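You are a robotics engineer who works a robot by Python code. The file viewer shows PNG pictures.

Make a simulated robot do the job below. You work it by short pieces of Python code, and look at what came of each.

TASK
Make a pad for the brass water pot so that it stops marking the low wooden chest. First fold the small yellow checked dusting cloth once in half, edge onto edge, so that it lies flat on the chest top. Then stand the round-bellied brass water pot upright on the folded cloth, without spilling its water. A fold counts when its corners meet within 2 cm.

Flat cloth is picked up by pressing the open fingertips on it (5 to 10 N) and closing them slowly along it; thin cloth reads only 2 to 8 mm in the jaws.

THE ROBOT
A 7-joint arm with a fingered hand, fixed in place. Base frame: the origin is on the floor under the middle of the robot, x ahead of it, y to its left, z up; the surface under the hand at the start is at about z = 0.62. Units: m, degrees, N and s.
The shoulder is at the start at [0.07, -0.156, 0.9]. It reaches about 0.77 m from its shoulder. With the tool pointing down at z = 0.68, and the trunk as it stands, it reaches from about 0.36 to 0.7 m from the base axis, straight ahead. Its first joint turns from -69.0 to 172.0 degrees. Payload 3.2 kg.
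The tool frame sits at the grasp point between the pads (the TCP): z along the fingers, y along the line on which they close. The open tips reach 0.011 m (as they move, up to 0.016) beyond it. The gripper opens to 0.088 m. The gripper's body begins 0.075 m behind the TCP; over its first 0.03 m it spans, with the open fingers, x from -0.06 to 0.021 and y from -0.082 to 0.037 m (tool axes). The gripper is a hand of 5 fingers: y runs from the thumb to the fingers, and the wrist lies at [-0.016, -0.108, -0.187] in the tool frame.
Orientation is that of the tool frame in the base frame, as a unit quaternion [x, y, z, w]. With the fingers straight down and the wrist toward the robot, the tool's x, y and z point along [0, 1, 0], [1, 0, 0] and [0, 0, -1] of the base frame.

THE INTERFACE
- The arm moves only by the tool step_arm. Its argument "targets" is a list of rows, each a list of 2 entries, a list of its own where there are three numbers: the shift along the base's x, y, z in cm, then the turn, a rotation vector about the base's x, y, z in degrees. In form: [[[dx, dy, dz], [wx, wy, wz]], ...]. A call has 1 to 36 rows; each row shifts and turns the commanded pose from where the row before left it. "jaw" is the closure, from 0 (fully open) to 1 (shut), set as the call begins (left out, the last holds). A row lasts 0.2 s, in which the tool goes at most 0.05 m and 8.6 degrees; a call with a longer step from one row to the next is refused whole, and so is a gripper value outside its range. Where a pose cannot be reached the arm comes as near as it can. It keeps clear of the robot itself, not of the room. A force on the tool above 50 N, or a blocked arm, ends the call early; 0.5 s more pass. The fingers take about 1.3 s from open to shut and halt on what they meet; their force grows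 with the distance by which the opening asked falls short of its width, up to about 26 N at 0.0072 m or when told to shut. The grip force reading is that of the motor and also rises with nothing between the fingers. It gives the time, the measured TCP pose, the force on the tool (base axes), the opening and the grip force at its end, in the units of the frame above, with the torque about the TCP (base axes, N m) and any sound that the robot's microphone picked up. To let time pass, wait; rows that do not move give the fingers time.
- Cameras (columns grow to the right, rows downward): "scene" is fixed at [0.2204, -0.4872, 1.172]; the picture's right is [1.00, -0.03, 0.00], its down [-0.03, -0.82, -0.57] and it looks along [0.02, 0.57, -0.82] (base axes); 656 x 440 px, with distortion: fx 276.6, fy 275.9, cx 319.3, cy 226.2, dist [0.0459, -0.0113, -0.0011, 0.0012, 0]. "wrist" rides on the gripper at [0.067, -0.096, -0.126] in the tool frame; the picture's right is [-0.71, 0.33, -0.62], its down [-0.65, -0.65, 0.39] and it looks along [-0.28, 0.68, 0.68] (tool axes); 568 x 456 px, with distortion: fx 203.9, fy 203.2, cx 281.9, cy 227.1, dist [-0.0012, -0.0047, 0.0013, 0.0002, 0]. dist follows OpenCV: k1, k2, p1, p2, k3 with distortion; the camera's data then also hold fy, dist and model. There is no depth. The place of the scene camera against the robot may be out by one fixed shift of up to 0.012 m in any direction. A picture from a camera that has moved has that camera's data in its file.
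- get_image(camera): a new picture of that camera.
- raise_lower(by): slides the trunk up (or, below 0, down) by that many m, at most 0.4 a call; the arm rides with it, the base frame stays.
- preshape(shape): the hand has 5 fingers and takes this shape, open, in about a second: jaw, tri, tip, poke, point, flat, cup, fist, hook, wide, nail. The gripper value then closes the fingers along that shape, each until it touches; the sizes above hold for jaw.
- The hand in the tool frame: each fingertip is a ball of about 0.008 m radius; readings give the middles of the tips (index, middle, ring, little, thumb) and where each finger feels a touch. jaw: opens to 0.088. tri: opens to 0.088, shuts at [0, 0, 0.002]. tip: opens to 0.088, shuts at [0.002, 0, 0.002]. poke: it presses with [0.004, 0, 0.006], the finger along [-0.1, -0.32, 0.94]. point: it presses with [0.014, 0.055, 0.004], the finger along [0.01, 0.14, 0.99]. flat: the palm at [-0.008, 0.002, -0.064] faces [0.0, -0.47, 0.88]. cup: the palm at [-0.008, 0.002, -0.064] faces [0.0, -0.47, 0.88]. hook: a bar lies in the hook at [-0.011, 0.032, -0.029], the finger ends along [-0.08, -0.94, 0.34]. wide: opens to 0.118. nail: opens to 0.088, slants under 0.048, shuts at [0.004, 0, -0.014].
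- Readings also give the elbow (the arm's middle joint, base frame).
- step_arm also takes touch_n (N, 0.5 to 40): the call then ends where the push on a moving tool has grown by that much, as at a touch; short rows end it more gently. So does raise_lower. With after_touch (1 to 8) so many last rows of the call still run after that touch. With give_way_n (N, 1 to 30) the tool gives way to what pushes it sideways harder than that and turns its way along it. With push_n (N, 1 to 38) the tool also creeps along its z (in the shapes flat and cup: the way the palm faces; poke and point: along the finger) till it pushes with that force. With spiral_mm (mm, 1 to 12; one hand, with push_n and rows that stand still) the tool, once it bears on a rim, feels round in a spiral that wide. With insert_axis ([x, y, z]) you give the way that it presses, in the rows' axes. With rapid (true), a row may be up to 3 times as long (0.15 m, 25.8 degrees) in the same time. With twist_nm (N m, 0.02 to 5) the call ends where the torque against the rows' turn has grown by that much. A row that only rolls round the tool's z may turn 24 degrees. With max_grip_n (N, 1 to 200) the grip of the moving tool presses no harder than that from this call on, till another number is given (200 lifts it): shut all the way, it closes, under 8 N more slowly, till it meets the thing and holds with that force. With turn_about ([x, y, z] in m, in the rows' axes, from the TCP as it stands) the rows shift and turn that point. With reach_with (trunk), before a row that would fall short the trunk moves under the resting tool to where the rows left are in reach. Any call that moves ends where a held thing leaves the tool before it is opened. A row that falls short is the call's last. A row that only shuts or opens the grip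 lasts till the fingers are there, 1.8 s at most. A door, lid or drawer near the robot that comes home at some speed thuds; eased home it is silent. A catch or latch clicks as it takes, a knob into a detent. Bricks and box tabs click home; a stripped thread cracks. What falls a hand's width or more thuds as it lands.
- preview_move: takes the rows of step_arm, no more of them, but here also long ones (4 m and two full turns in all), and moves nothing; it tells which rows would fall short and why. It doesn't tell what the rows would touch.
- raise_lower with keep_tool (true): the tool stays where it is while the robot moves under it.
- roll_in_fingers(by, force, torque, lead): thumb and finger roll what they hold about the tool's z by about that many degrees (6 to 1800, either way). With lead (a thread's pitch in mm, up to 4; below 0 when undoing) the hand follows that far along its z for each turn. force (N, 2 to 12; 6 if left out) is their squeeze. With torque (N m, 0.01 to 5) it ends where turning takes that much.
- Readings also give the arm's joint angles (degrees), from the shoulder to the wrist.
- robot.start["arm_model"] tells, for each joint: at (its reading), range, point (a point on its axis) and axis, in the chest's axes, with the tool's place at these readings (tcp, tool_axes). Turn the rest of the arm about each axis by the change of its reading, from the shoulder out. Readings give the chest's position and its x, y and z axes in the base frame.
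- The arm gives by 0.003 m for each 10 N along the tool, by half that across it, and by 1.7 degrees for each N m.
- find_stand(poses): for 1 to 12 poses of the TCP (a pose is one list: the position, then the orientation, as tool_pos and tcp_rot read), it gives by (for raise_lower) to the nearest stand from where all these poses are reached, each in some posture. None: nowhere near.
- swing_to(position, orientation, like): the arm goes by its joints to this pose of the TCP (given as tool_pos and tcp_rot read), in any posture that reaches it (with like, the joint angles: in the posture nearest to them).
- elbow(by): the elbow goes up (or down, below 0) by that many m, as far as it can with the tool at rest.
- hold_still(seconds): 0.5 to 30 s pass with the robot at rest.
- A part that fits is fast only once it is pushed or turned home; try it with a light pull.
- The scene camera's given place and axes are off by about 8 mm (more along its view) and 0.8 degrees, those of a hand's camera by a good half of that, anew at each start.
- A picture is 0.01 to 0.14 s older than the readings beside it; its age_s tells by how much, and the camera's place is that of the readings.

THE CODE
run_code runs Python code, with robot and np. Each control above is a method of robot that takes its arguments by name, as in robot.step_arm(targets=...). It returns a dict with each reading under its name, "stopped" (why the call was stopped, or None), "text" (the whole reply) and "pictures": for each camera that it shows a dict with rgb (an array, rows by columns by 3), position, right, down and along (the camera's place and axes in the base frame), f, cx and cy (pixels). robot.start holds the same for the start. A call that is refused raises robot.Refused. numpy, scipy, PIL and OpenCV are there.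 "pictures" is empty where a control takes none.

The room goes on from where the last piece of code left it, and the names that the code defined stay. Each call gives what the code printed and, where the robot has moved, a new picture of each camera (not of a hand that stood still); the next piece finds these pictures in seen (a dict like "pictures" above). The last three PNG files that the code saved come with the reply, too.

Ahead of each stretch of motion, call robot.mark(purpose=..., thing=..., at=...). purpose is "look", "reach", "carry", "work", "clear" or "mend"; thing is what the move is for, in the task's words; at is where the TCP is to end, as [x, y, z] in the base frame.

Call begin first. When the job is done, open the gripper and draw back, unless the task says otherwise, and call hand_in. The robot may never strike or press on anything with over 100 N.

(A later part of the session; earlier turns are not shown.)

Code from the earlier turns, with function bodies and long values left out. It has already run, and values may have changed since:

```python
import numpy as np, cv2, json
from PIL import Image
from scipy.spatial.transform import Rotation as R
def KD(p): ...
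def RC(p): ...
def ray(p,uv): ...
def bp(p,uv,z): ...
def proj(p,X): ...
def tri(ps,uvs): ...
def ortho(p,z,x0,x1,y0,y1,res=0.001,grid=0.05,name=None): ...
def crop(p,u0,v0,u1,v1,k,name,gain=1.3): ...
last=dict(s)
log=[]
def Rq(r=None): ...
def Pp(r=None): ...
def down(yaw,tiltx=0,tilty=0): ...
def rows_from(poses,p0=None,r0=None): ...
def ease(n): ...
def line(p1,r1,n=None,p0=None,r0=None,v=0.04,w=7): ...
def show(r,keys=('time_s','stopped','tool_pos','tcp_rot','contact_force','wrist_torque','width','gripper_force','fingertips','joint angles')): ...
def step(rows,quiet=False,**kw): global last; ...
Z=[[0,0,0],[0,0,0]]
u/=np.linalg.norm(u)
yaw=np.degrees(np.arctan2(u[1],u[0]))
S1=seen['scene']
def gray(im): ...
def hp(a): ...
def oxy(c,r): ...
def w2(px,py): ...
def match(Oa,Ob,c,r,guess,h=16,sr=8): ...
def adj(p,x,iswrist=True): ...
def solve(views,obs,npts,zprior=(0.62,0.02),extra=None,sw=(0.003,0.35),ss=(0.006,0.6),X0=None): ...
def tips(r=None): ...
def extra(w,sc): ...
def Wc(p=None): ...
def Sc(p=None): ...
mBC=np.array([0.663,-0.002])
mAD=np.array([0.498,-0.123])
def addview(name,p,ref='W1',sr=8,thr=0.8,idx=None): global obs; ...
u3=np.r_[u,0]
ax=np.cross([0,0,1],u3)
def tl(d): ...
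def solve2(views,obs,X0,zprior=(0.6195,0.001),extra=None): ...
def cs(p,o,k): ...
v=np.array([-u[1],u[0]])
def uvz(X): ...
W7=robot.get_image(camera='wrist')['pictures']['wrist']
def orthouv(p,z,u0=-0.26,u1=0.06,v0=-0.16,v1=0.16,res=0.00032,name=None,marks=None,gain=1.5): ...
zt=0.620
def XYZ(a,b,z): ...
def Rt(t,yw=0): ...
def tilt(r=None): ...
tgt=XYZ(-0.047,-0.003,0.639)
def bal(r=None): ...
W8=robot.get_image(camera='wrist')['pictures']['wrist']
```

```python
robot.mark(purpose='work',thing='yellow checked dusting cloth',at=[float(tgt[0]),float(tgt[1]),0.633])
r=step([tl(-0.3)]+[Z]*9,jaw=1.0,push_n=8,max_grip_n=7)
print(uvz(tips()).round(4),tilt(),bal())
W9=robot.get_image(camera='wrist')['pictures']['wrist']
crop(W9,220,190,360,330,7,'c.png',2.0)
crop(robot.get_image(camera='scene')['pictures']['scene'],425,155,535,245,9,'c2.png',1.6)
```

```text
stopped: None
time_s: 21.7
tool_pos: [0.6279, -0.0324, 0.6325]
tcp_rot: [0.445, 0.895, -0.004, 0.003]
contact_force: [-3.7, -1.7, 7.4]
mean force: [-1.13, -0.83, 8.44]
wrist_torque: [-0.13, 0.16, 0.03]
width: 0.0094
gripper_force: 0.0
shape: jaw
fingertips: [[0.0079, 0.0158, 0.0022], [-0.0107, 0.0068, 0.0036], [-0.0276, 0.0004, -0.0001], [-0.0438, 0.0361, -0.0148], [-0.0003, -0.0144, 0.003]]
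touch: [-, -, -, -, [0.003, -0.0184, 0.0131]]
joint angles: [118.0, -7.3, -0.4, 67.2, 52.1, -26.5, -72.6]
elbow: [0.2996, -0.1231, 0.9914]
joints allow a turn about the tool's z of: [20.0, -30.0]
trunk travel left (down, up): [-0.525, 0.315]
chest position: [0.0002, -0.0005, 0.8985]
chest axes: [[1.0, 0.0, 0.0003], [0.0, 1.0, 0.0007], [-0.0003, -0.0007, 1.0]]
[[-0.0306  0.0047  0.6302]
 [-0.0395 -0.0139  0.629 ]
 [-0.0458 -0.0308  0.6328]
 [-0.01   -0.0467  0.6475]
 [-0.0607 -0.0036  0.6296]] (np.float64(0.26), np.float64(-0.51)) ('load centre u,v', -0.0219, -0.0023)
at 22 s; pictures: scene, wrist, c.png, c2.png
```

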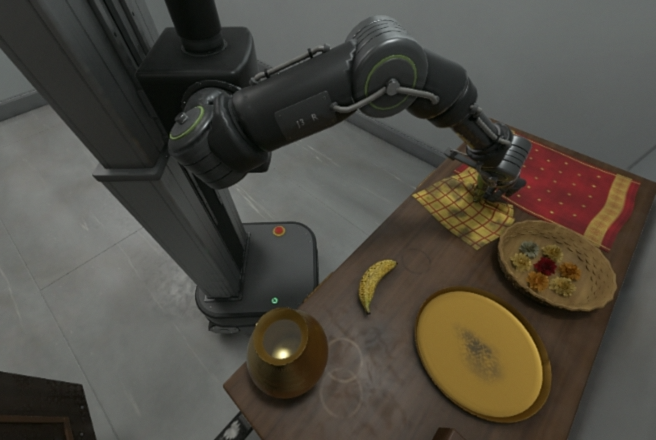

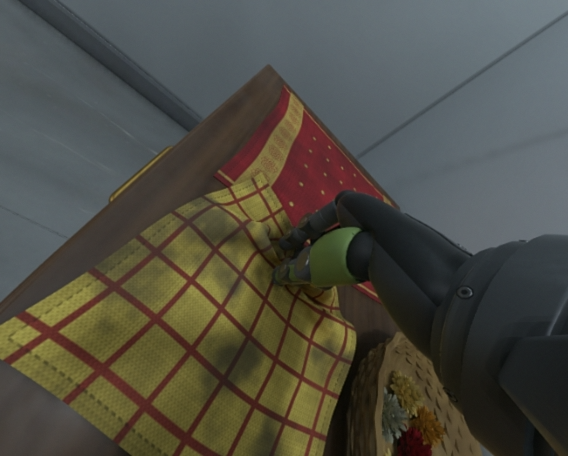

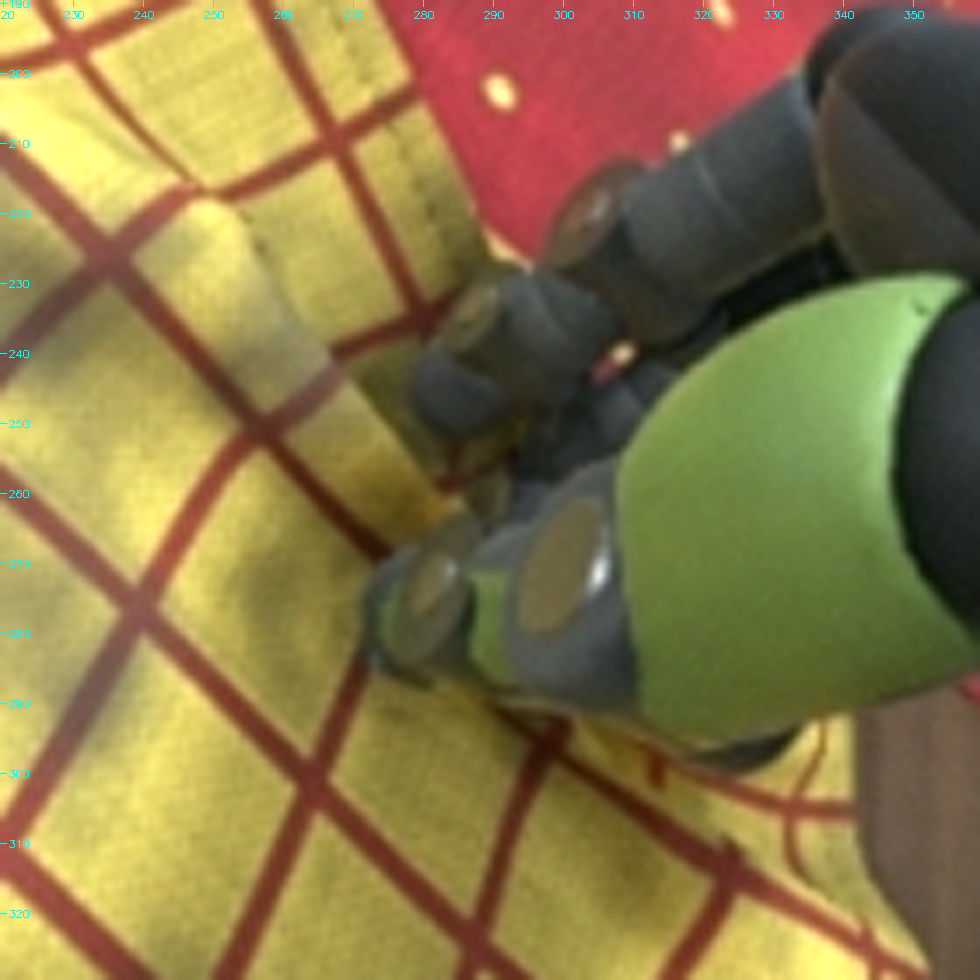

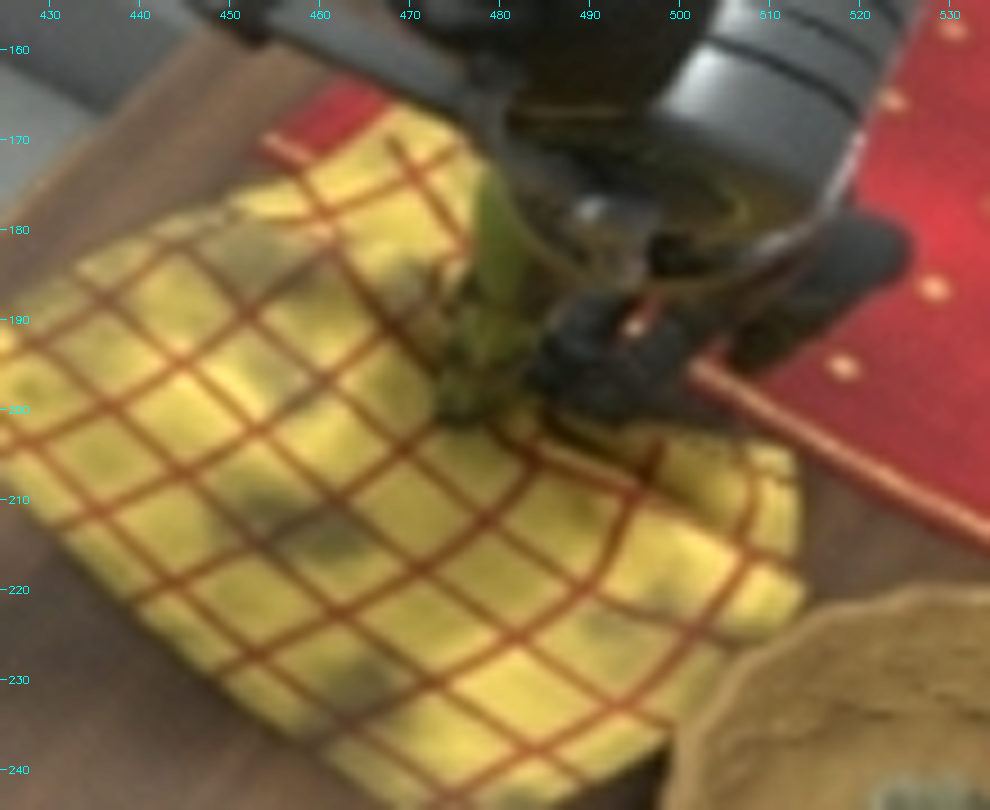

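```python
r=step([Z]*5,jaw=1.0,push_n=6,max_grip_n=15)
print(uvz(tips()).round(4),tilt(),bal())
W10=robot.get_image(camera='wrist')['pictures']['wrist']
crop(W10,220,190,360,330,7,'c.png',2.0)
S10=robot.get_image(camera='scene')['pictures']['scene']
orthouv(Sc(S10),zt,name='o2.png',marks=tips())
```

```text
stopped: None
time_s: 24.2
tool_pos: [0.6283, -0.0318, 0.6327]
tcp_rot: [0.445, 0.895, -0.002, 0.003]
contact_force: [-0.8, 0.0, 4.7]
mean force: [-1.85, -0.11, 6.36]
wrist_torque: [-0.06, -0.05, -0.03]
width: 0.0
gripper_force: 15.1
shape: jaw
fingertips: [[0.0086, 0.0099, 0.0004], [-0.0097, 0.0034, 0.005], [-0.0277, 0.0019, -0.0003], [-0.0433, 0.0159, -0.0116], [0.0025, -0.0056, 0.002]]
touch: [-, [-0.0108, 0.0056, 0.0137], -, -, -]
joint angles: [118.4, -7.0, 0.1, 67.9, 52.3, -26.0, -73.2]
elbow: [0.3001, -0.1215, 0.9907]
joints allow a turn about the tool's z of: [20.0, -30.0]
trunk travel left (down, up): [-0.525, 0.315]
chest position: [0.0013, 0.0008, 0.8993]
chest axes: [[1.0, 0.0, -0.0002], [0.0, 1.0, 0.0007], [0.0002, -0.0007, 1.0]]
[[-3.580e-02  5.700e-03  6.322e-01]
 [-4.220e-02 -1.270e-02  6.278e-01]
 [-4.370e-02 -3.060e-02  6.332e-01]
 [-2.960e-02 -4.610e-02  6.446e-01]
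 [-5.130e-02 -5.000e-04  6.307e-01]] (np.float64(0.05), np.float64(-0.41)) ('load centre u,v', 0.0023, -0.0177)
at 24 s; pictures: scene, wrist, c.png, o2.png
```

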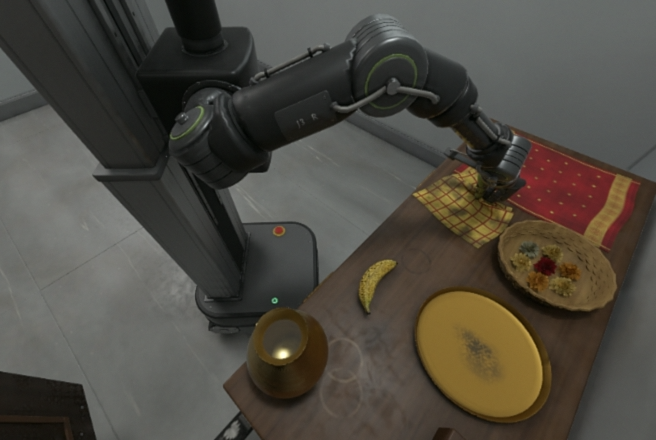

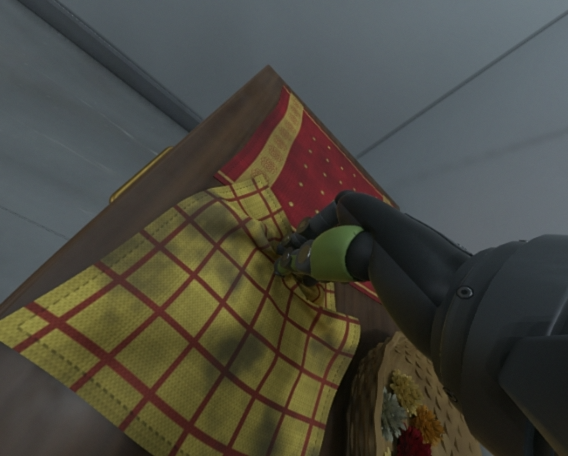

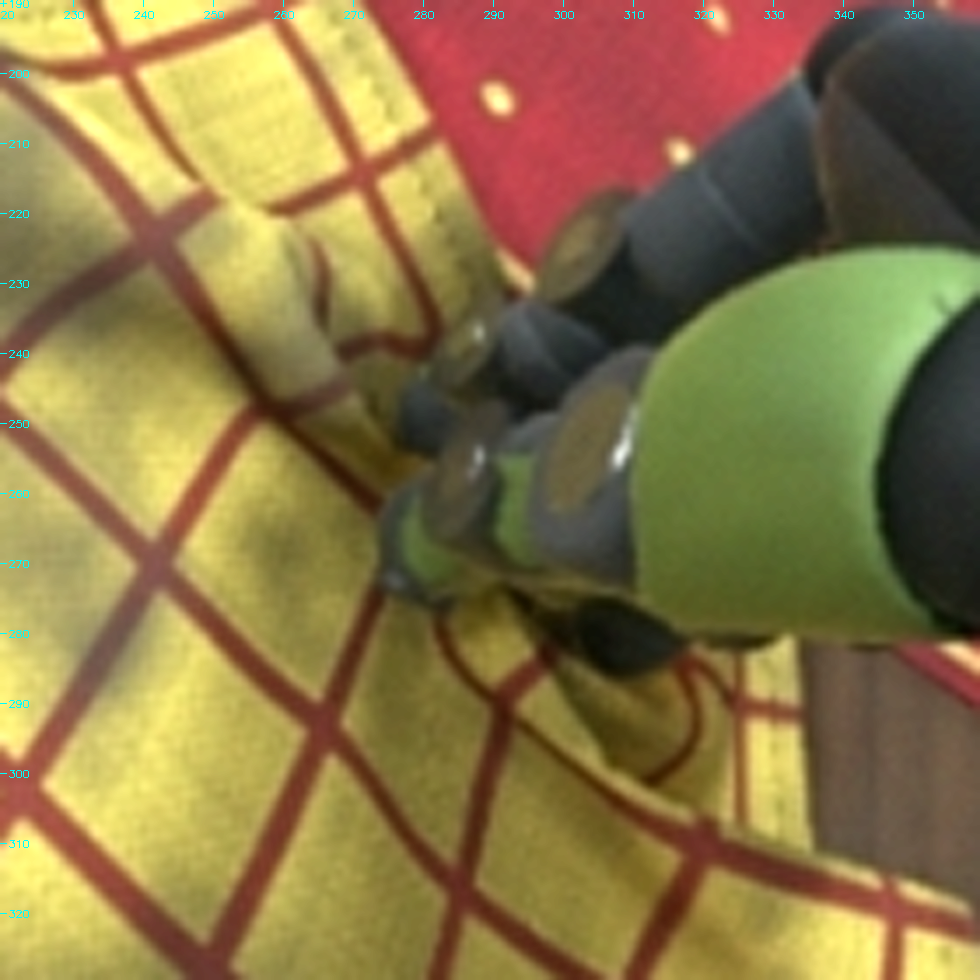

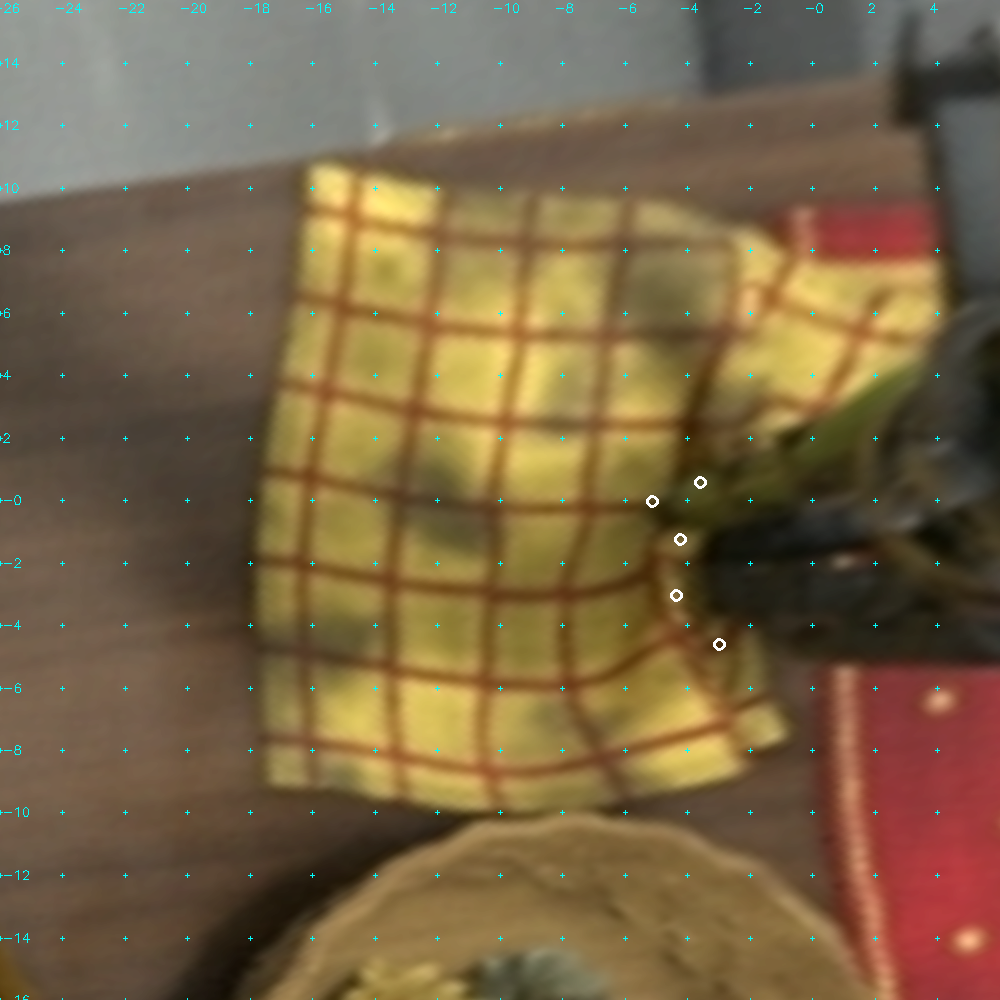

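```python
robot.mark(purpose='work',thing='yellow checked dusting cloth',at=[float(x) for x in XYZ(-0.14,-0.003,0.645)])
r=step(rows_from(line(XYZ(-0.056,-0.003,0.682),Rq(),n=7)),jaw=1.0)
print(uvz(tips()).round(4),tilt())
W11=robot.get_image(camera='wrist')['pictures']['wrist']
crop(W11,120,140,400,420,3.5,'c.png',1.7)
S11=robot.get_image(camera='scene')['pictures']['scene']
crop(S11,405,145,535,255,8,'c2.png',1.6)
```

```text
stopped: None
time_s: 26.3
tool_pos: [0.6203, -0.039, 0.6797]
tcp_rot: [0.445, 0.895, -0.003, 0.001]
contact_force: [-0.4, -0.3, 0.0]
wrist_torque: [-0.03, 0.0, 0.0]
width: 0.0
gripper_force: 15.1
shape: jaw
fingertips: [[0.0075, 0.0106, 0.0021], [-0.0097, 0.0034, 0.005], [-0.0277, 0.0019, -0.0003], [-0.044, 0.0085, -0.0127], [0.0012, -0.0041, 0.0011]]
joint angles: [127.1, -7.1, -0.7, 73.8, 50.6, -29.2, -70.6]
elbow: [0.2807, -0.1254, 1.0237]
joints allow a turn about the tool's z of: [20.0, -40.0]
trunk travel left (down, up): [-0.525, 0.315]
chest position: [0.0001, -0.0002, 0.9]
chest axes: [[1.0, 0.0, -0.0011], [0.0, 1.0, 0.0007], [0.0011, -0.0007, 1.0]]
[[-0.0458  0.0036  0.6775]
 [-0.053  -0.0136  0.6747]
 [-0.0544 -0.0316  0.6801]
 [-0.0477 -0.0478  0.6926]
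 [-0.0605 -0.0027  0.6786]] (np.float64(0.26), np.float64(-0.26))
at 27 s; pictures: scene, wrist, c.png, c2.png
```

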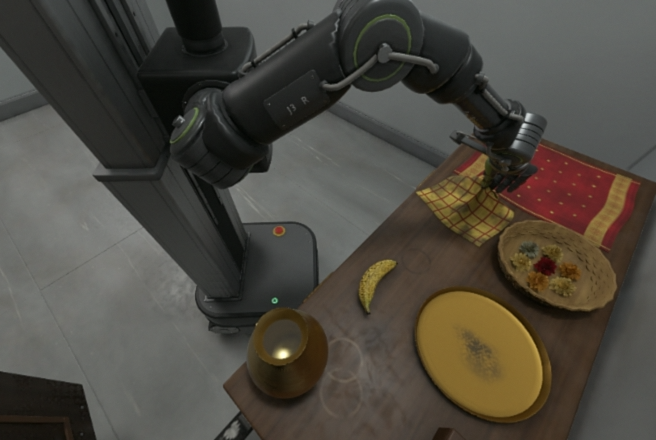

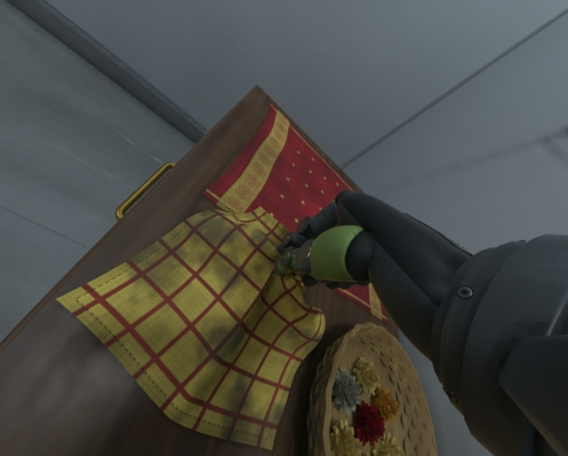

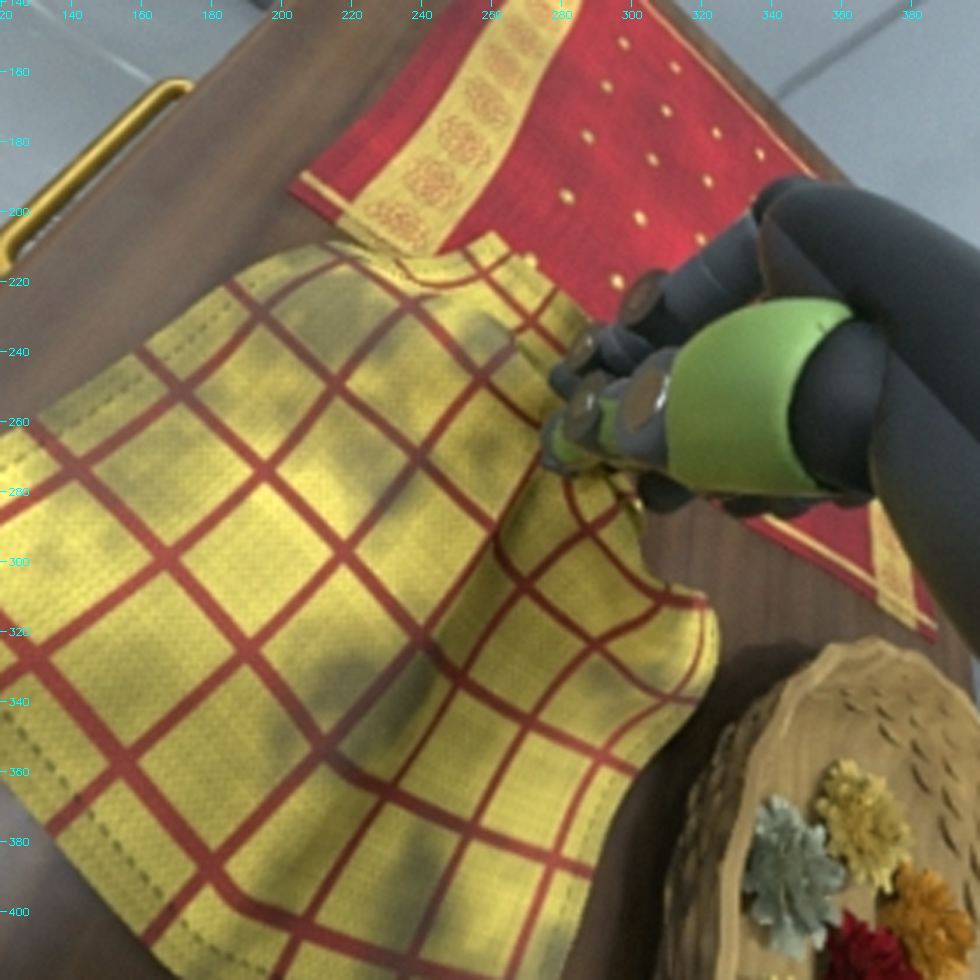

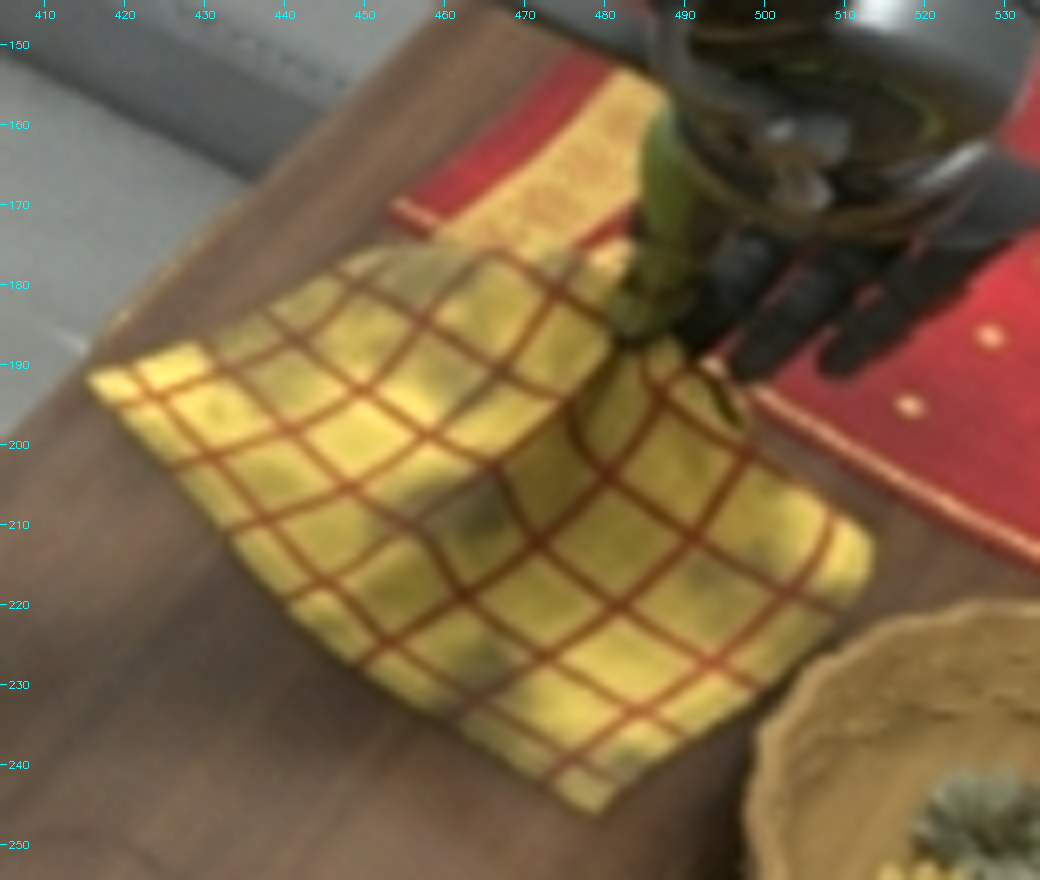

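```python
import time,os
print(os.cpu_count())
# (line,col): scene crop, wrist crop
pr={(7,1):((160,396),cs((90,290),(0,0),1)),(6,1):((228,365),None),
(5,1):((295,336),(183,392)),(4,1):((351,289),(262,314)),(3,1):((415,247),(345,262)),
(5,2):((364,390),(265,472)),(4,2):((422,320),(337,384)),(3,2):((483,254),(408,302)),(6,2):((291,429),(168,559)),(7,2):((214,456),(32,659)),
(5,3):((427,436),(344,552)),(4,3):((497,371),(419,459)),(3,3):((557,291),(482,377)),(6,3):((350,490),(248,654)),(7,3):((267,520),(125,762)),
(5,4):((497,466),(424,638)),(4,4):((565,402),(497,533)),(6,4):((420,531),(323,750)),(7,4):((325,582),(211,867)),
(5,5):((539,543),(458,681)),(4,5):((608,478),(526,587)),(3,5):((662,400),(590,531)),(6,5):((464,597),(391,793)),(7,5):((392,641),(305,922)),
(5,6):((619,607),(531,722)),(4,6):((695,538),(597,645)),(3,6):((750,457),(664,600)),(6,6):((546,656),(472,828)),(7,6):((464,697),(413,962)),
(5,7):((712,664),(601,756)),(4,7):((787,594),(672,697)),(3,7):((833,512),(703,600)),(6,7):((638,712),(556,862))}
shape11={}
for k,(a,b) in sorted(pr.items()):
    if b is None or k==(7,1): continue
    X,e=tri([Sc(S11),Wc(W11)],[cs(a,(405,145),8),cs(b,(120,140),3.5)]); shape11[k]=uvz(X)[0]; print(k,(uvz(X)[0]*100).round(1),np.round(e[0],4))
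print('B?',uvz(tri([Sc(S11),Wc(W11)],[cs((618,240),(405,145),8),cs((492,233),(120,140),3.5)])[0]))
print('A',uvz(tri([Sc(S11),Wc(W11)],[cs((86,377),(405,145),8),(56,299)])[0]),'D',uvz(tri([Sc(S11),Wc(W11)],[cs((597,814),(405,145),8),(272,450)])[0]))
```

```text
2
(3, 1) [-3.4  6.9 63.7] 0.0025
(3, 2) [-4.1  4.9 65.3] 0.0007
(3, 3) [-5.1  2.2 66.3] 0.0003
(3, 5) [-6.9 -2.3 66.6] 0.0
(3, 6) [-7.2 -5.1 66.8] 0.0003
(3, 7) [-5.7 -7.6 65.5] 0.0006
(4, 1) [-5.6  7.5 62.6] 0.0009
(4, 2) [-6.5  4.8 63.9] 0.0
(4, 3) [-7.   2.  64.2] 0.0001
(4, 4) [-8.  -0.4 65.6] 0.0001
(4, 5) [-8.  -2.6 64.1] 0.0001
(4, 6) [-8.1 -5.5 64.1] 0.0003
(4, 7) [-8.2 -8.3 64.4] 0.0003
(5, 1) [-8.3  7.5 62.2] 0.0001
(5, 2) [-8.8  4.7 62.3] 0.0006
(5, 3) [-9.6  2.  63. ] 0.0001
(5, 4) [-10.6  -0.3  64.5] 0.0007
(5, 5) [-10.5  -2.5  62.8] 0.0008
(5, 6) [-10.2  -5.3  62.4] 0.0002
(5, 7) [-9.9 -8.2 62.2] 0.0003
(6, 2) [-11.5   5.2  62. ] 0.0005
(6, 3) [-12.3   2.4  62.1] 0.0004
(6, 4) [-13.2  -0.   63.2] 0.0019
(6, 5) [-13.3  -2.3  62.3] 0.0
(6, 6) [-13.   -5.   61.9] 0.0002
(6, 7) [-12.7  -7.8  62. ] 0.0001
(7, 2) [-14.3   6.   62. ] 0.0008
(7, 3) [-15.    3.4  61.9] 0.0003
(7, 4) [-15.9   0.7  62.1] 0.0003
(7, 5) [-16.   -1.9  61.9] 0.0003
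(7, 6) [-15.9  -4.5  62. ] 0.0019
B? [[0.02982236 0.0341424  0.62505837]]
A [[-0.14859237  0.10641917  0.62103105]] D [[-0.16801744 -0.09029641  0.62062129]]
at 27 s; pictures: none, as the robot has not moved
```

```python
src='''
import numpy as np, scipy.sparse as sp
from scipy.spatial import cKDTree
class Cloth:
    # x=u, y=v, z up from the top; unit node mass
    def __init__(s,n=13,L=0.202,Leg=0.012,mu=0.5,mus=0.5,diag=0,c=22.,th=0.003,edge=None,shear=1.0):
        s.n=n;s.L=L;h=s.h=L/(n-1);s.mu=mu;s.mus=mus;s.th=th;s.edge=edge
        I,J=np.meshgrid(np.arange(n),np.arange(n),indexing='ij')
        s.M=np.c_[I.ravel()*h,J.ravel()*h-L/2]
        s.x=np.c_[-s.M[:,0],s.M[:,1],np.zeros(n*n)];s.v=np.zeros_like(s.x)
        T=[]
        for i in range(n-1):
            for j in range(n-1):
                a,b,c_,d=i*n+j,(i+1)*n+j,(i+1)*n+j+1,i*n+j+1
                k=diag if diag<2 else (i+j)%2
                T+=[(a,b,c_),(a,c_,d)] if k==0 else [(a,b,d),(b,c_,d)]
        s.T=T=np.array(T);ed={}
        for t in T:
            for k in range(3): ed.setdefault(tuple(sorted((t[k],t[(k+1)%3]))),[]).append(t[(k+2)%3])
        E=np.array(list(ed));N=n*n
        s.D=sp.csr_matrix((np.r_[np.ones(len(E)),-np.ones(len(E))],(np.r_[np.arange(len(E)),np.arange(len(E))],np.r_[E[:,0],E[:,1]])),shape=(len(E),N));s.Dt=s.D.T.tocsr()
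        s.l0=np.linalg.norm(s.D@s.x,axis=1);s.k=(c/h)**2*np.where(s.l0>1.1*h,shear,1.0)
        Q=np.zeros((N,N));X=s.x
        cot=lambda a,b:a@b/np.linalg.norm(np.cross(a,b))
        for (a,b),o in ed.items():
            if len(o)<2: continue
            c_,d=o;e0=X[b]-X[a];e1=X[c_]-X[a];e2=X[d]-X[a];e3=X[c_]-X[b];e4=X[d]-X[b]
            c01,c02,c03,c04=cot(e0,e1),cot(e0,e2),cot(-e0,e3),cot(-e0,e4)
            K=np.array([c03+c04,c01+c02,-c01-c03,-c02-c04]);ii=[a,b,c_,d]
            Q[np.ix_(ii,ii)]+=np.outer(K,K)/(h*h)
        s.Q=sp.csr_matrix(Q*9.81*Leg**3/(h*h))
        s.dt=0.42*h/c;s.pin=None;s.balls=None;s.t=0;s.cnt=0
        cm=s.M[T].mean(1);s.far=np.linalg.norm(s.M[:,None]-cm[None],axis=2)>1.25*h
        s.side={};s.pi=np.zeros(0,int)
    def pairs(s):
        x=s.x;T=s.T;cc=x[T].mean(1)
        d2=(x*x).sum(1)[:,None]+(cc*cc).sum(1)[None]-2*x@cc.T
        i,t=np.nonzero((d2<(0.85*s.h)**2)&s.far)
        if len(i)==0: s.pi=i;return
        a=x[T[t,0]];e1=x[T[t,1]]-a;e2=x[T[t,2]]-a;nn=np.cross(e1,e2);nn/=np.linalg.norm(nn,axis=1)[:,None]
        p=x[i]-a;d=(p*nn).sum(1);a11=(e1*e1).sum(1);a12=(e1*e2).sum(1);a22=(e2*e2).sum(1);b1=(p*e1).sum(1);b2=(p*e2).sum(1);de=a11*a22-a12*a12
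        w1=(a22*b1-a12*b2)/de;w2=(a11*b2-a12*b1)/de;W=np.c_[1-w1-w2,w1,w2]
        sg=np.array([s.side.get(k,np.sign(q)) for k,q in zip(zip(i,t),d)])
        near=(W.min(1)>-0.4)
        sg=np.where(d*sg<-0.004,np.sign(d),sg)
        s.side={k:q for k,q,m in zip(zip(i,t),sg,near) if m}
        m=(W.min(1)>-0.12)&(d*sg<s.th+0.003)
        i,t,W,nn=i[m],t[m],W[m],nn[m]*sg[m,None];s.pi=i;K=len(i)
        if K:
            s.G=sp.csr_matrix((np.c_[np.ones(K),-W].ravel(),(np.repeat(np.arange(K),4),np.c_[i,T[t]].ravel())),shape=(K,len(x)));s.Gt=s.G.T.tocsr();s.nn=nn
    def step(s,pinx=None,balls=None,bv=None):
        x,v,dt=s.x,s.v,s.dt
        if s.cnt%16==0: s.pairs()
        s.cnt+=1
        e=s.D@x;l=np.sqrt((e*e).sum(1));ev=((s.D@v)*e).sum(1)/l
        f=-(s.Dt@(e*((s.k*(l-s.l0)+s.k*dt*0.15*ev)/l)[:,None]))-s.Q@(x+0.002*v)-6*v;f[:,2]-=9.81
        if len(s.pi):
            g=s.G@x;gv=s.G@v;d=(g*s.nn).sum(1);vn=(gv*s.nn).sum(1)
            fn=np.where(d<s.th,np.maximum(0,6e4*(s.th-d)-100*vn),0)
            vt=gv-vn[:,None]*s.nn;sp_=np.sqrt((vt*vt).sum(1))+1e-9
            f+=s.Gt@(fn[:,None]*s.nn-vt*np.minimum(s.mus*fn/sp_,0.15/dt)[:,None])
        v+=dt*f
        if balls is not None:
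            for b,w_ in zip(balls,bv):
                r=x-b;d=np.sqrt((r*r).sum(1));m=d<s.rb
                if m.any():
                    nn=r[m]/d[m,None];rv=v[m]-w_;vn=(rv*nn).sum(1);j=np.maximum(0,-vn+0.05*(s.rb-d[m])/dt)
                    vt=rv-vn[:,None]*nn;q=np.linalg.norm(vt,axis=1)+1e-9
                    v[m]+=j[:,None]*nn-vt*np.minimum(1,0.9*j/q)[:,None]
        j=np.maximum(0,-(x[:,2]/dt+v[:,2]))
        if s.edge is not None: j=j*(s.edge(x)&(x[:,2]>-0.003))
        v[:,2]+=j;q=np.hypot(v[:,0],v[:,1])+1e-12;v[:,:2]*=np.maximum(0,1-s.mu*j/q)[:,None]
        if pinx is not None: v[s.pin]=(pinx-x[s.pin])/dt
        x+=dt*v;s.t+=dt
    rb=0.011
    def run(s,T,fpin=None,fball=None):
        N=int(T/s.dt);K=40
        for k0 in range(0,N,K):
            k1=min(N,k0+K)
            if fpin: pa,pb=fpin(k0/N),fpin(k1/N)
            if fball: ba,bb=fball(k0/N),fball(k1/N);bv=(bb-ba)/((k1-k0)*s.dt)
            for k in range(k0,k1):
                a=(k+1-k0)/(k1-k0)
                s.step(pa+(pb-pa)*a if fpin else None,ba+(bb-ba)*a if fball else None,bv if fball else None)
    def at(s,a,b):
        from scipy.ndimage import map_coordinates
        X=s.x.reshape(s.n,s.n,3)
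        return np.array([map_coordinates(X[...,k],[[a/s.h],[(b+s.L/2)/s.h]],order=1,mode='nearest')[0] for k in range(3)])
    def corners(s):
        n=s.n;return dict(B=s.x[n-1],C=s.x[0],A=s.x[-1],D=s.x[-n])
def draw(x,T,size=260,cen=(-0.1,0,0.02),sc=850,views=((0,90),(-60,25)),label=''):
    import cv2
    ims=[]
    for az,el in views:
        az,el=np.radians([az,el]);r=np.array([np.cos(az),np.sin(az),0]);f=np.array([-np.sin(az)*np.cos(el),np.cos(az)*np.cos(el),-np.sin(el)]);up=np.cross(r,f)
        im=np.full((size,size,3),70,np.uint8);p=x-cen;P=np.c_[size/2+sc*p@r,size/2-sc*p@up];dep=(p@f)[T].mean(1)
        nn=np.cross(x[T[:,1]]-x[T[:,0]],x[T[:,2]]-x[T[:,0]]);nn/=np.linalg.norm(nn,axis=1)[:,None];q=nn@f
        for t in np.argsort(-dep):
            col=np.array([240,220,60] if q[t]>0 else [90,160,250])*(0.45+0.55*abs(q[t]))
            pp=(P[T[t]]*16).astype(np.int32);cv2.fillConvexPoly(im,pp,tuple(int(c) for c in col),cv2.LINE_AA,4);cv2.polylines(im,[pp],True,tuple(int(c*.7) for c in col),1,cv2.LINE_AA,4)
        n=int(round(len(x)**.5))
        for k,i in dict(B=n-1,C=0,A=n*n-1,D=n*n-n).items(): cv2.putText(im,k,tuple(int(c) for c in P[i]),0,0.45,(255,80,80),1)
        ims.append(im)
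    cv2.putText(ims[0],label,(3,12),0,0.4,(255,255,255),1)
    return np.vstack(ims)
'''
open('mycloth.py','w').write(src)
import importlib,sys,copy
sys.path.insert(0,os.getcwd())
import mycloth; importlib.reload(mycloth)
from mycloth import Cloth,draw
def pinched(Leg,n=13,diag=0,mu=0.5,sc_=0.055,**kw):
    c=Cloth(n=n,Leg=Leg,diag=diag,mu=mu,**kw); c.x[:,1]-=0.003
    h=c.h; i=int(round(sc_/h)); j=n//2
    ids=[(i-1)*n+j,i*n+j,(i+1)*n+j,(i-1)*n+j-1,i*n+j-1]
    c.pin=np.array(ids); p0=c.x[ids].copy(); um=p0[1,0]; off=np.array([1,0,-1,1,0.])
    def f(t):
        a=t*np.radians(75); p=p0.copy(); p[:,0]=um+t*(-0.046-um)+off*h*np.cos(a); p[:,2]=(off==0)*h*np.sin(a)+0.002*t; return p
    c.run(0.8,f); p1=c.x[ids].copy()
    c.run(0.8,lambda t:p1+(0.5-0.5*np.cos(np.pi*t))*np.array([-0.011,0,0.047])); p2=c.x[ids].copy(); c.run(0.3,lambda t:p2)
    return c
def err(c):
    e=[c.at((l-0.5)*0.202/7,0.101-(k-0.5)*0.202/7)-(X-[0,0,0.62]) for (l,k),X in shape11.items()]
    e=np.array(e); return np.sqrt((e**2).mean(0)).round(4),e.mean(0).round(4)
t0=time.time();ims=[]
for Leg in (0.008,0.014,0.02,0.028):
    c=pinched(Leg); print(Leg,err(c),{k:q.round(3).tolist() for k,q in c.corners().items()},round(time.time()-t0,1)); ims.append(draw(c.x,c.T,label=str(Leg)))
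Image.fromarray(np.hstack(ims)).save('sim.png')
```

```text
0.008 (array([0.0098, 0.0077, 0.0066]), array([-0.0049, -0.0037, -0.0012])) {'B': [-0.024, 0.064, 0.0], 'C': [-0.035, -0.076, -0.0], 'A': [-0.174, 0.097, 0.0], 'D': [-0.171, -0.106, 0.0]} 3.0
0.014 (array([0.0114, 0.0079, 0.0072]), array([-0.0046, -0.0029, -0.0016])) {'B': [-0.036, 0.072, 0.0], 'C': [-0.047, -0.084, 0.0], 'A': [-0.176, 0.096, 0.0], 'D': [-0.169, -0.106, 0.0]} 6.3
0.02 (array([0.0128, 0.0089, 0.0085]), array([-0.0063, -0.0034, -0.0004])) {'B': [-0.037, 0.083, 0.0], 'C': [-0.023, -0.082, 0.0], 'A': [-0.178, 0.095, 0.0], 'D': [-0.171, -0.107, 0.0]} 9.3
0.028 (array([0.0141, 0.009 , 0.0083]), array([-0.009 , -0.0036,  0.0007])) {'B': [-0.018, 0.08, 0.003], 'C': [-0.006, -0.093, 0.024], 'A': [-0.18, 0.095, 0.0], 'D': [-0.174, -0.107, 0.0]} 12.0
at 27 s; pictures: sim.png
```

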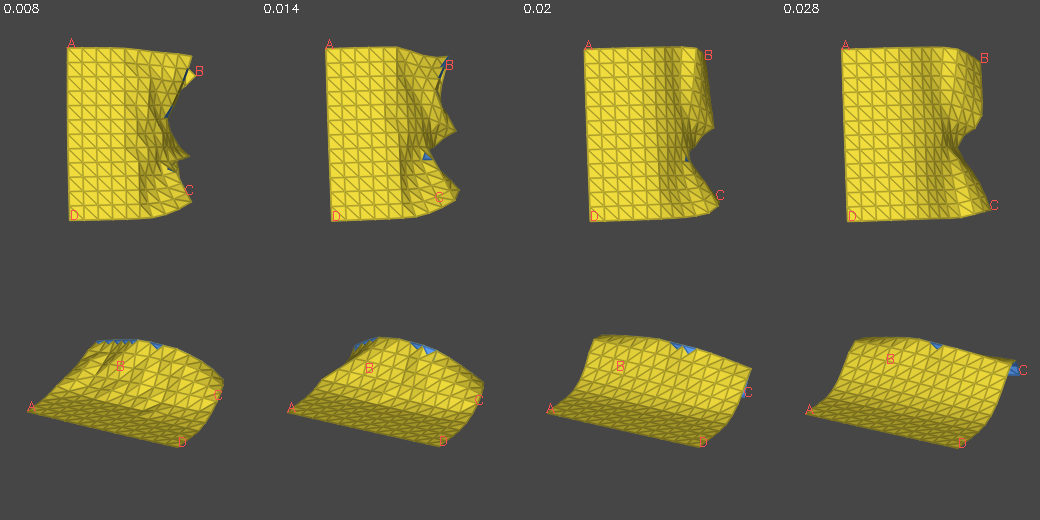

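```python
def tomeas(c,T=0.5):
    # draw the model to the measured checks, then let it go with the pinch held
    keys=list(shape11); M=np.array([[(l-0.5)*0.202/7,0.101-(k-0.5)*0.202/7] for l,k in keys]+[[0,0.101],[0.202,0.101],[0.202,-0.101]])
    X=np.array([shape11[k]-[0,0,0.62] for k in keys]+[[0.03,0.034,0.004],[-0.1486,0.1064,0],[-0.168,-0.0903,0]])
    W=np.zeros((len(M),c.n*c.n))
    for q,(a,b) in enumerate(M):
        i=min(int(a/c.h),c.n-2);j=min(int((b+c.L/2)/c.h),c.n-2);fa=a/c.h-i;fb=(b+c.L/2)/c.h-j
        for di,dj,w_ in ((0,0,(1-fa)*(1-fb)),(1,0,fa*(1-fb)),(0,1,(1-fa)*fb),(1,1,fa*fb)): W[q,(i+di)*c.n+j+dj]=w_
    p=c.x[c.pin].copy();N=int(T/c.dt)
    for k in range(N):
        c.v+=c.dt*(W.T@(X-W@c.x))*12000*min(1,2*k/N); c.step(p)
    e0=err(c)[0]
    c.run(0.7,lambda t:p)
    return e0
t0=time.time();ims=[];cands={}
for Leg,sh,dg in ((0.008,1,0),(0.008,1,1),(0.014,1,1),(0.02,1,1),(0.008,0.003,0),(0.014,0.003,0),(0.02,0.003,0),(0.014,0.03,0),(0.02,0.03,1),(0.014,0.0005,0)):
    c=pinched(Leg,shear=sh,diag=dg); e1=err(c)[0]; e0=tomeas(c); cands[(Leg,sh,dg)]=c
    print(Leg,sh,dg,e1,e0,err(c)[0],{k:q.round(3).tolist() for k,q in c.corners().items()},round(time.time()-t0,1)); ims.append(draw(c.x,c.T,label=f'{Leg} {sh} {dg}'))
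Image.fromarray(np.vstack([np.hstack(ims[:5]),np.hstack(ims[5:])])).save('sim.png')
```

```text
0.008 1 0 [0.0098 0.0077 0.0066] [0.0036 0.0038 0.0051] [0.0045 0.0042 0.0064] {'B': [-0.001, 0.042, -0.0], 'C': [-0.031, -0.055, 0.0], 'A': [-0.152, 0.109, 0.0], 'D': [-0.175, -0.092, 0.0]} 5.4
0.008 1 1 [0.0095 0.0073 0.0068] [0.0037 0.0041 0.0042] [0.0057 0.0051 0.0067] {'B': [0.007, 0.034, 0.0], 'C': [-0.056, -0.064, 0.0], 'A': [-0.15, 0.109, 0.0], 'D': [-0.178, -0.091, 0.0]} 10.3
0.014 1 1 [0.0102 0.0079 0.0069] [0.0037 0.0044 0.0042] [0.005  0.0058 0.0068] {'B': [0.009, 0.039, 0.0], 'C': [-0.053, -0.074, 0.0], 'A': [-0.153, 0.109, 0.0], 'D': [-0.179, -0.091, 0.0]} 15.2
0.02 1 1 [0.0104 0.0078 0.0071] [0.0041 0.0049 0.0043] [0.0057 0.0059 0.0073] {'B': [0.01, 0.05, -0.0], 'C': [-0.044, -0.093, 0.004], 'A': [-0.153, 0.108, 0.0], 'D': [-0.181, -0.092, 0.0]} 19.3
0.008 0.003 0 [0.0257 0.0053 0.0117] [0.001  0.0016 0.0023] [0.0043 0.0042 0.0116] {'B': [0.022, 0.029, -0.0], 'C': [-0.006, -0.067, 0.0], 'A': [-0.149, 0.107, 0.0], 'D': [-0.17, -0.092, 0.0]} 22.5
0.014 0.003 0 [0.0258 0.0052 0.0114] [0.0012 0.0018 0.0023] [0.0048 0.0044 0.0127] {'B': [0.027, 0.03, 0.0], 'C': [-0.004, -0.077, 0.0], 'A': [-0.15, 0.108, 0.0], 'D': [-0.172, -0.092, 0.0]} 25.5
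0.02 0.003 0 [0.0255 0.0053 0.0101] [0.002  0.0026 0.0028] [0.0045 0.0046 0.0111] {'B': [0.029, 0.036, 0.0], 'C': [-0.01, -0.086, 0.0], 'A': [-0.149, 0.107, 0.0], 'D': [-0.173, -0.092, 0.0]} 28.7
0.014 0.03 0 [0.016  0.0059 0.0067] [0.0022 0.0029 0.003 ] [0.0043 0.0041 0.0074] {'B': [0.013, 0.023, 0.0], 'C': [-0.023, -0.081, 0.0], 'A': [-0.153, 0.108, 0.0], 'D': [-0.175, -0.092, 0.0]} 32.8
0.02 0.03 1 [0.0135 0.0075 0.0047] [0.0023 0.0034 0.0023] [0.0044 0.0056 0.0071] {'B': [0.025, 0.045, 0.0], 'C': [-0.024, -0.089, 0.0], 'A': [-0.152, 0.107, 0.0], 'D': [-0.183, -0.092, 0.0]} 36.7
0.014 0.0005 0 [0.0262 0.0055 0.0135] [0.0012 0.0015 0.0024] [0.0051 0.0044 0.0139] {'B': [0.028, 0.034, 0.0], 'C': [-0.006, -0.093, 0.0], 'A': [-0.149, 0.108, 0.0], 'D': [-0.169, -0.091, 0.0]} 40.6
at 27 s; pictures: sim.png
```

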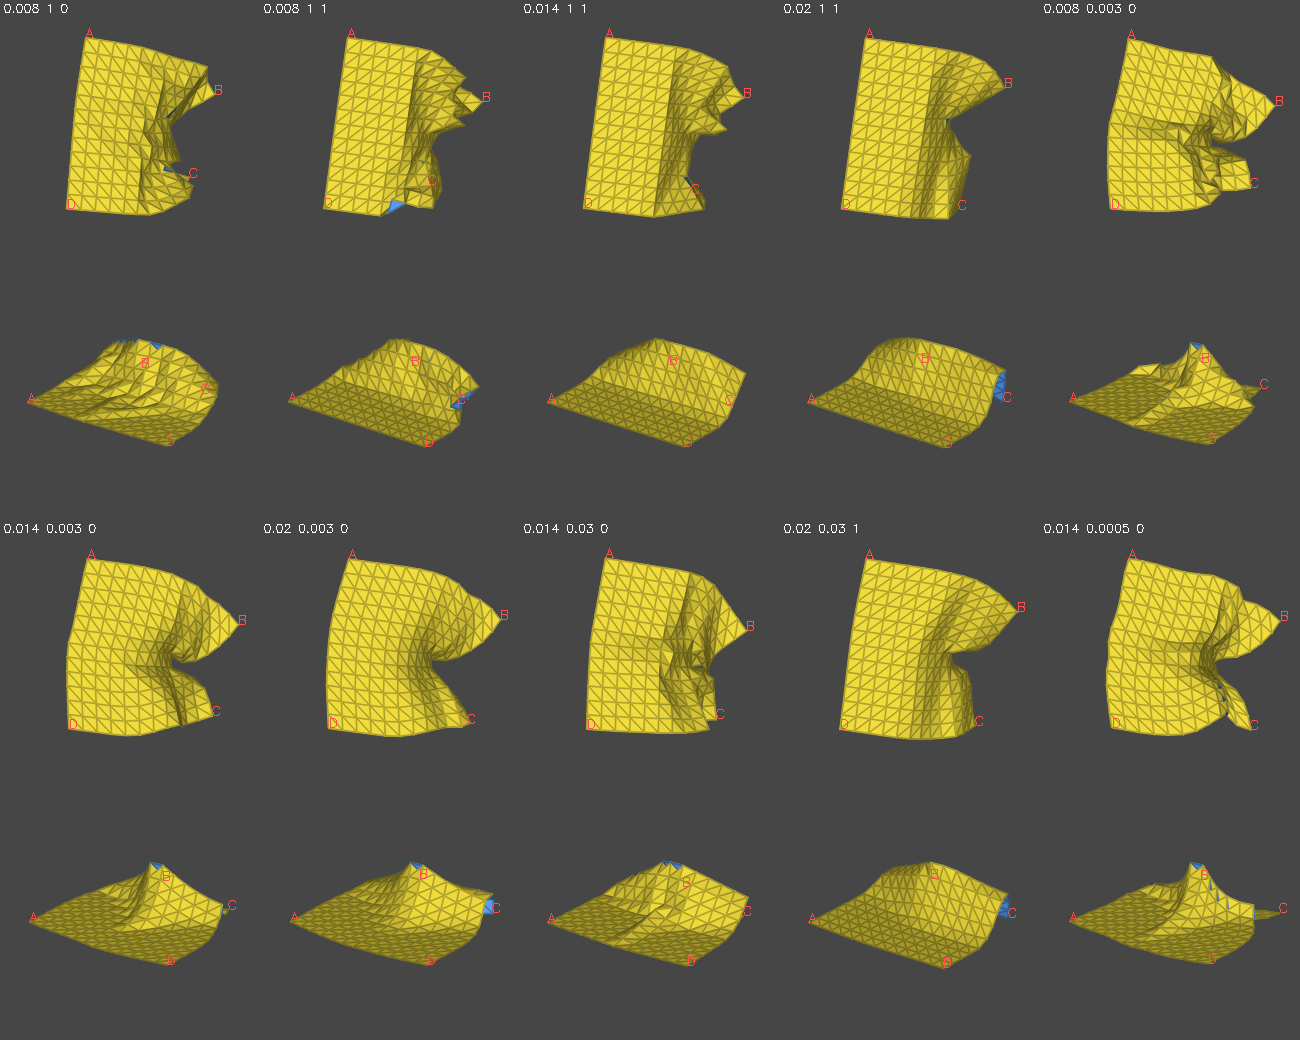

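```python
from scipy.interpolate import PchipInterpolator
def follow(c,way,T,org=None):
    # way: rows of (du,dv,dz,pitch,yaw) absolute pinch point; first row is the present one
    way=np.array(way,float); p0=c.x[c.pin].copy(); o=way[0,:3]
    d=np.r_[0,np.cumsum(np.linalg.norm(np.diff(way[:,:3],axis=0),axis=1)+0.0003*np.abs(np.diff(way[:,3:],axis=0)).sum(1)+1e-4)]
    I=PchipInterpolator(d/d[-1],way)
    def rot(q): return R.from_euler('yz',[q[3],q[4]],degrees=True)
    loc=rot(way[0]).inv().apply(p0-o)
    def f(t):
        q=I(0.5-0.5*np.cos(np.pi*t)); return q[:3]+rot(q).apply(loc)
    c.run(T,f)
def score(c):
    k=c.corners(); return f"BA {np.linalg.norm(k['B']-k['A'])*100:.1f} CD {np.linalg.norm(k['C']-k['D'])*100:.1f} h {c.x[:,2].max()*100:.1f}"
def edgefold(c,H=0.09,end=-0.195,p1=-150):
    n=c.n;j=n//2;c.pin=np.array([j,j-1,n+j,n+j-1,j+1]); o=-0.01
    follow(c,[(o,0,0,0,0),(-0.025,0,0.045,-45,0),(-0.07,0,H,-90,0),(-0.13,0,H*0.85,-110,0),(end+0.015,0,0.04,p1,0),(end,0,0.018,p1,0)],2.2)
    x1=c.x.copy(); c.run(0.8); return x1
t0=time.time();ims=[]
mods=[dict(n=13,Leg=0.014,shear=1,diag=0),dict(n=13,Leg=0.018,shear=0.03,diag=0),dict(n=17,Leg=0.012,shear=0.3,diag=2),dict(n=13,Leg=0.009,shear=0.1,diag=0)]
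for m in mods:
    c=Cloth(**m); x1=edgefold(c,p1=-120); print(m,score(c),round(time.time()-t0,1))
    ims.append(np.vstack([draw(x1,c.T,label='edge'),draw(c.x,c.T,label=score(c))]))
Image.fromarray(np.hstack(ims)).save('sim.png')
ims=[]
for m in mods:
    c=pinched(**m); tomeas(c); e=err(c)[0]; x0_=c.x.copy()
    follow(c,[(-0.057,-0.003,0.058,0,0),(-0.08,-0.003,0.075,-20,0),(-0.115,-0.003,0.05,-45,0),(-0.13,-0.003,0.02,-60,0)],1.5); x1=c.x.copy(); c.run(0.8)
    print(m,e,score(c),round(time.time()-t0,1))
    ims.append(np.vstack([draw(x0_,c.T,label='now',views=((-60,25),)),draw(x1,c.T,label='on',views=((0,90),)),draw(c.x,c.T,label=score(c))]))
Image.fromarray(np.hstack(ims)).save('sim2.png')
```

```text
{'n': 13, 'Leg': 0.014, 'shear': 1, 'diag': 0} BA 9.5 CD 0.3 h 0.9 3.6
{'n': 13, 'Leg': 0.018, 'shear': 0.03, 'diag': 0} BA 11.8 CD 0.3 h 0.7 7.4
{'n': 17, 'Leg': 0.012, 'shear': 0.3, 'diag': 2} BA 9.8 CD 9.8 h 1.2 16.2
{'n': 13, 'Leg': 0.009, 'shear': 0.1, 'diag': 0} BA 11.9 CD 0.3 h 0.6 21.8
{'n': 13, 'Leg': 0.014, 'shear': 1, 'diag': 0} [0.0054 0.0052 0.0065] BA 14.5 CD 8.6 h 3.8 31.1
{'n': 13, 'Leg': 0.018, 'shear': 0.03, 'diag': 0} [0.0046 0.0061 0.0075] BA 9.5 CD 6.6 h 2.0 39.8
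{'n': 17, 'Leg': 0.012, 'shear': 0.3, 'diag': 2} [0.0032 0.0033 0.0071] BA 12.5 CD 6.8 h 3.9 56.9
{'n': 13, 'Leg': 0.009, 'shear': 0.1, 'diag': 0} [0.0051 0.0043 0.006 ] BA 11.8 CD 12.0 h 3.9 67.3
at 27 s; pictures: sim.png, sim2.png
```

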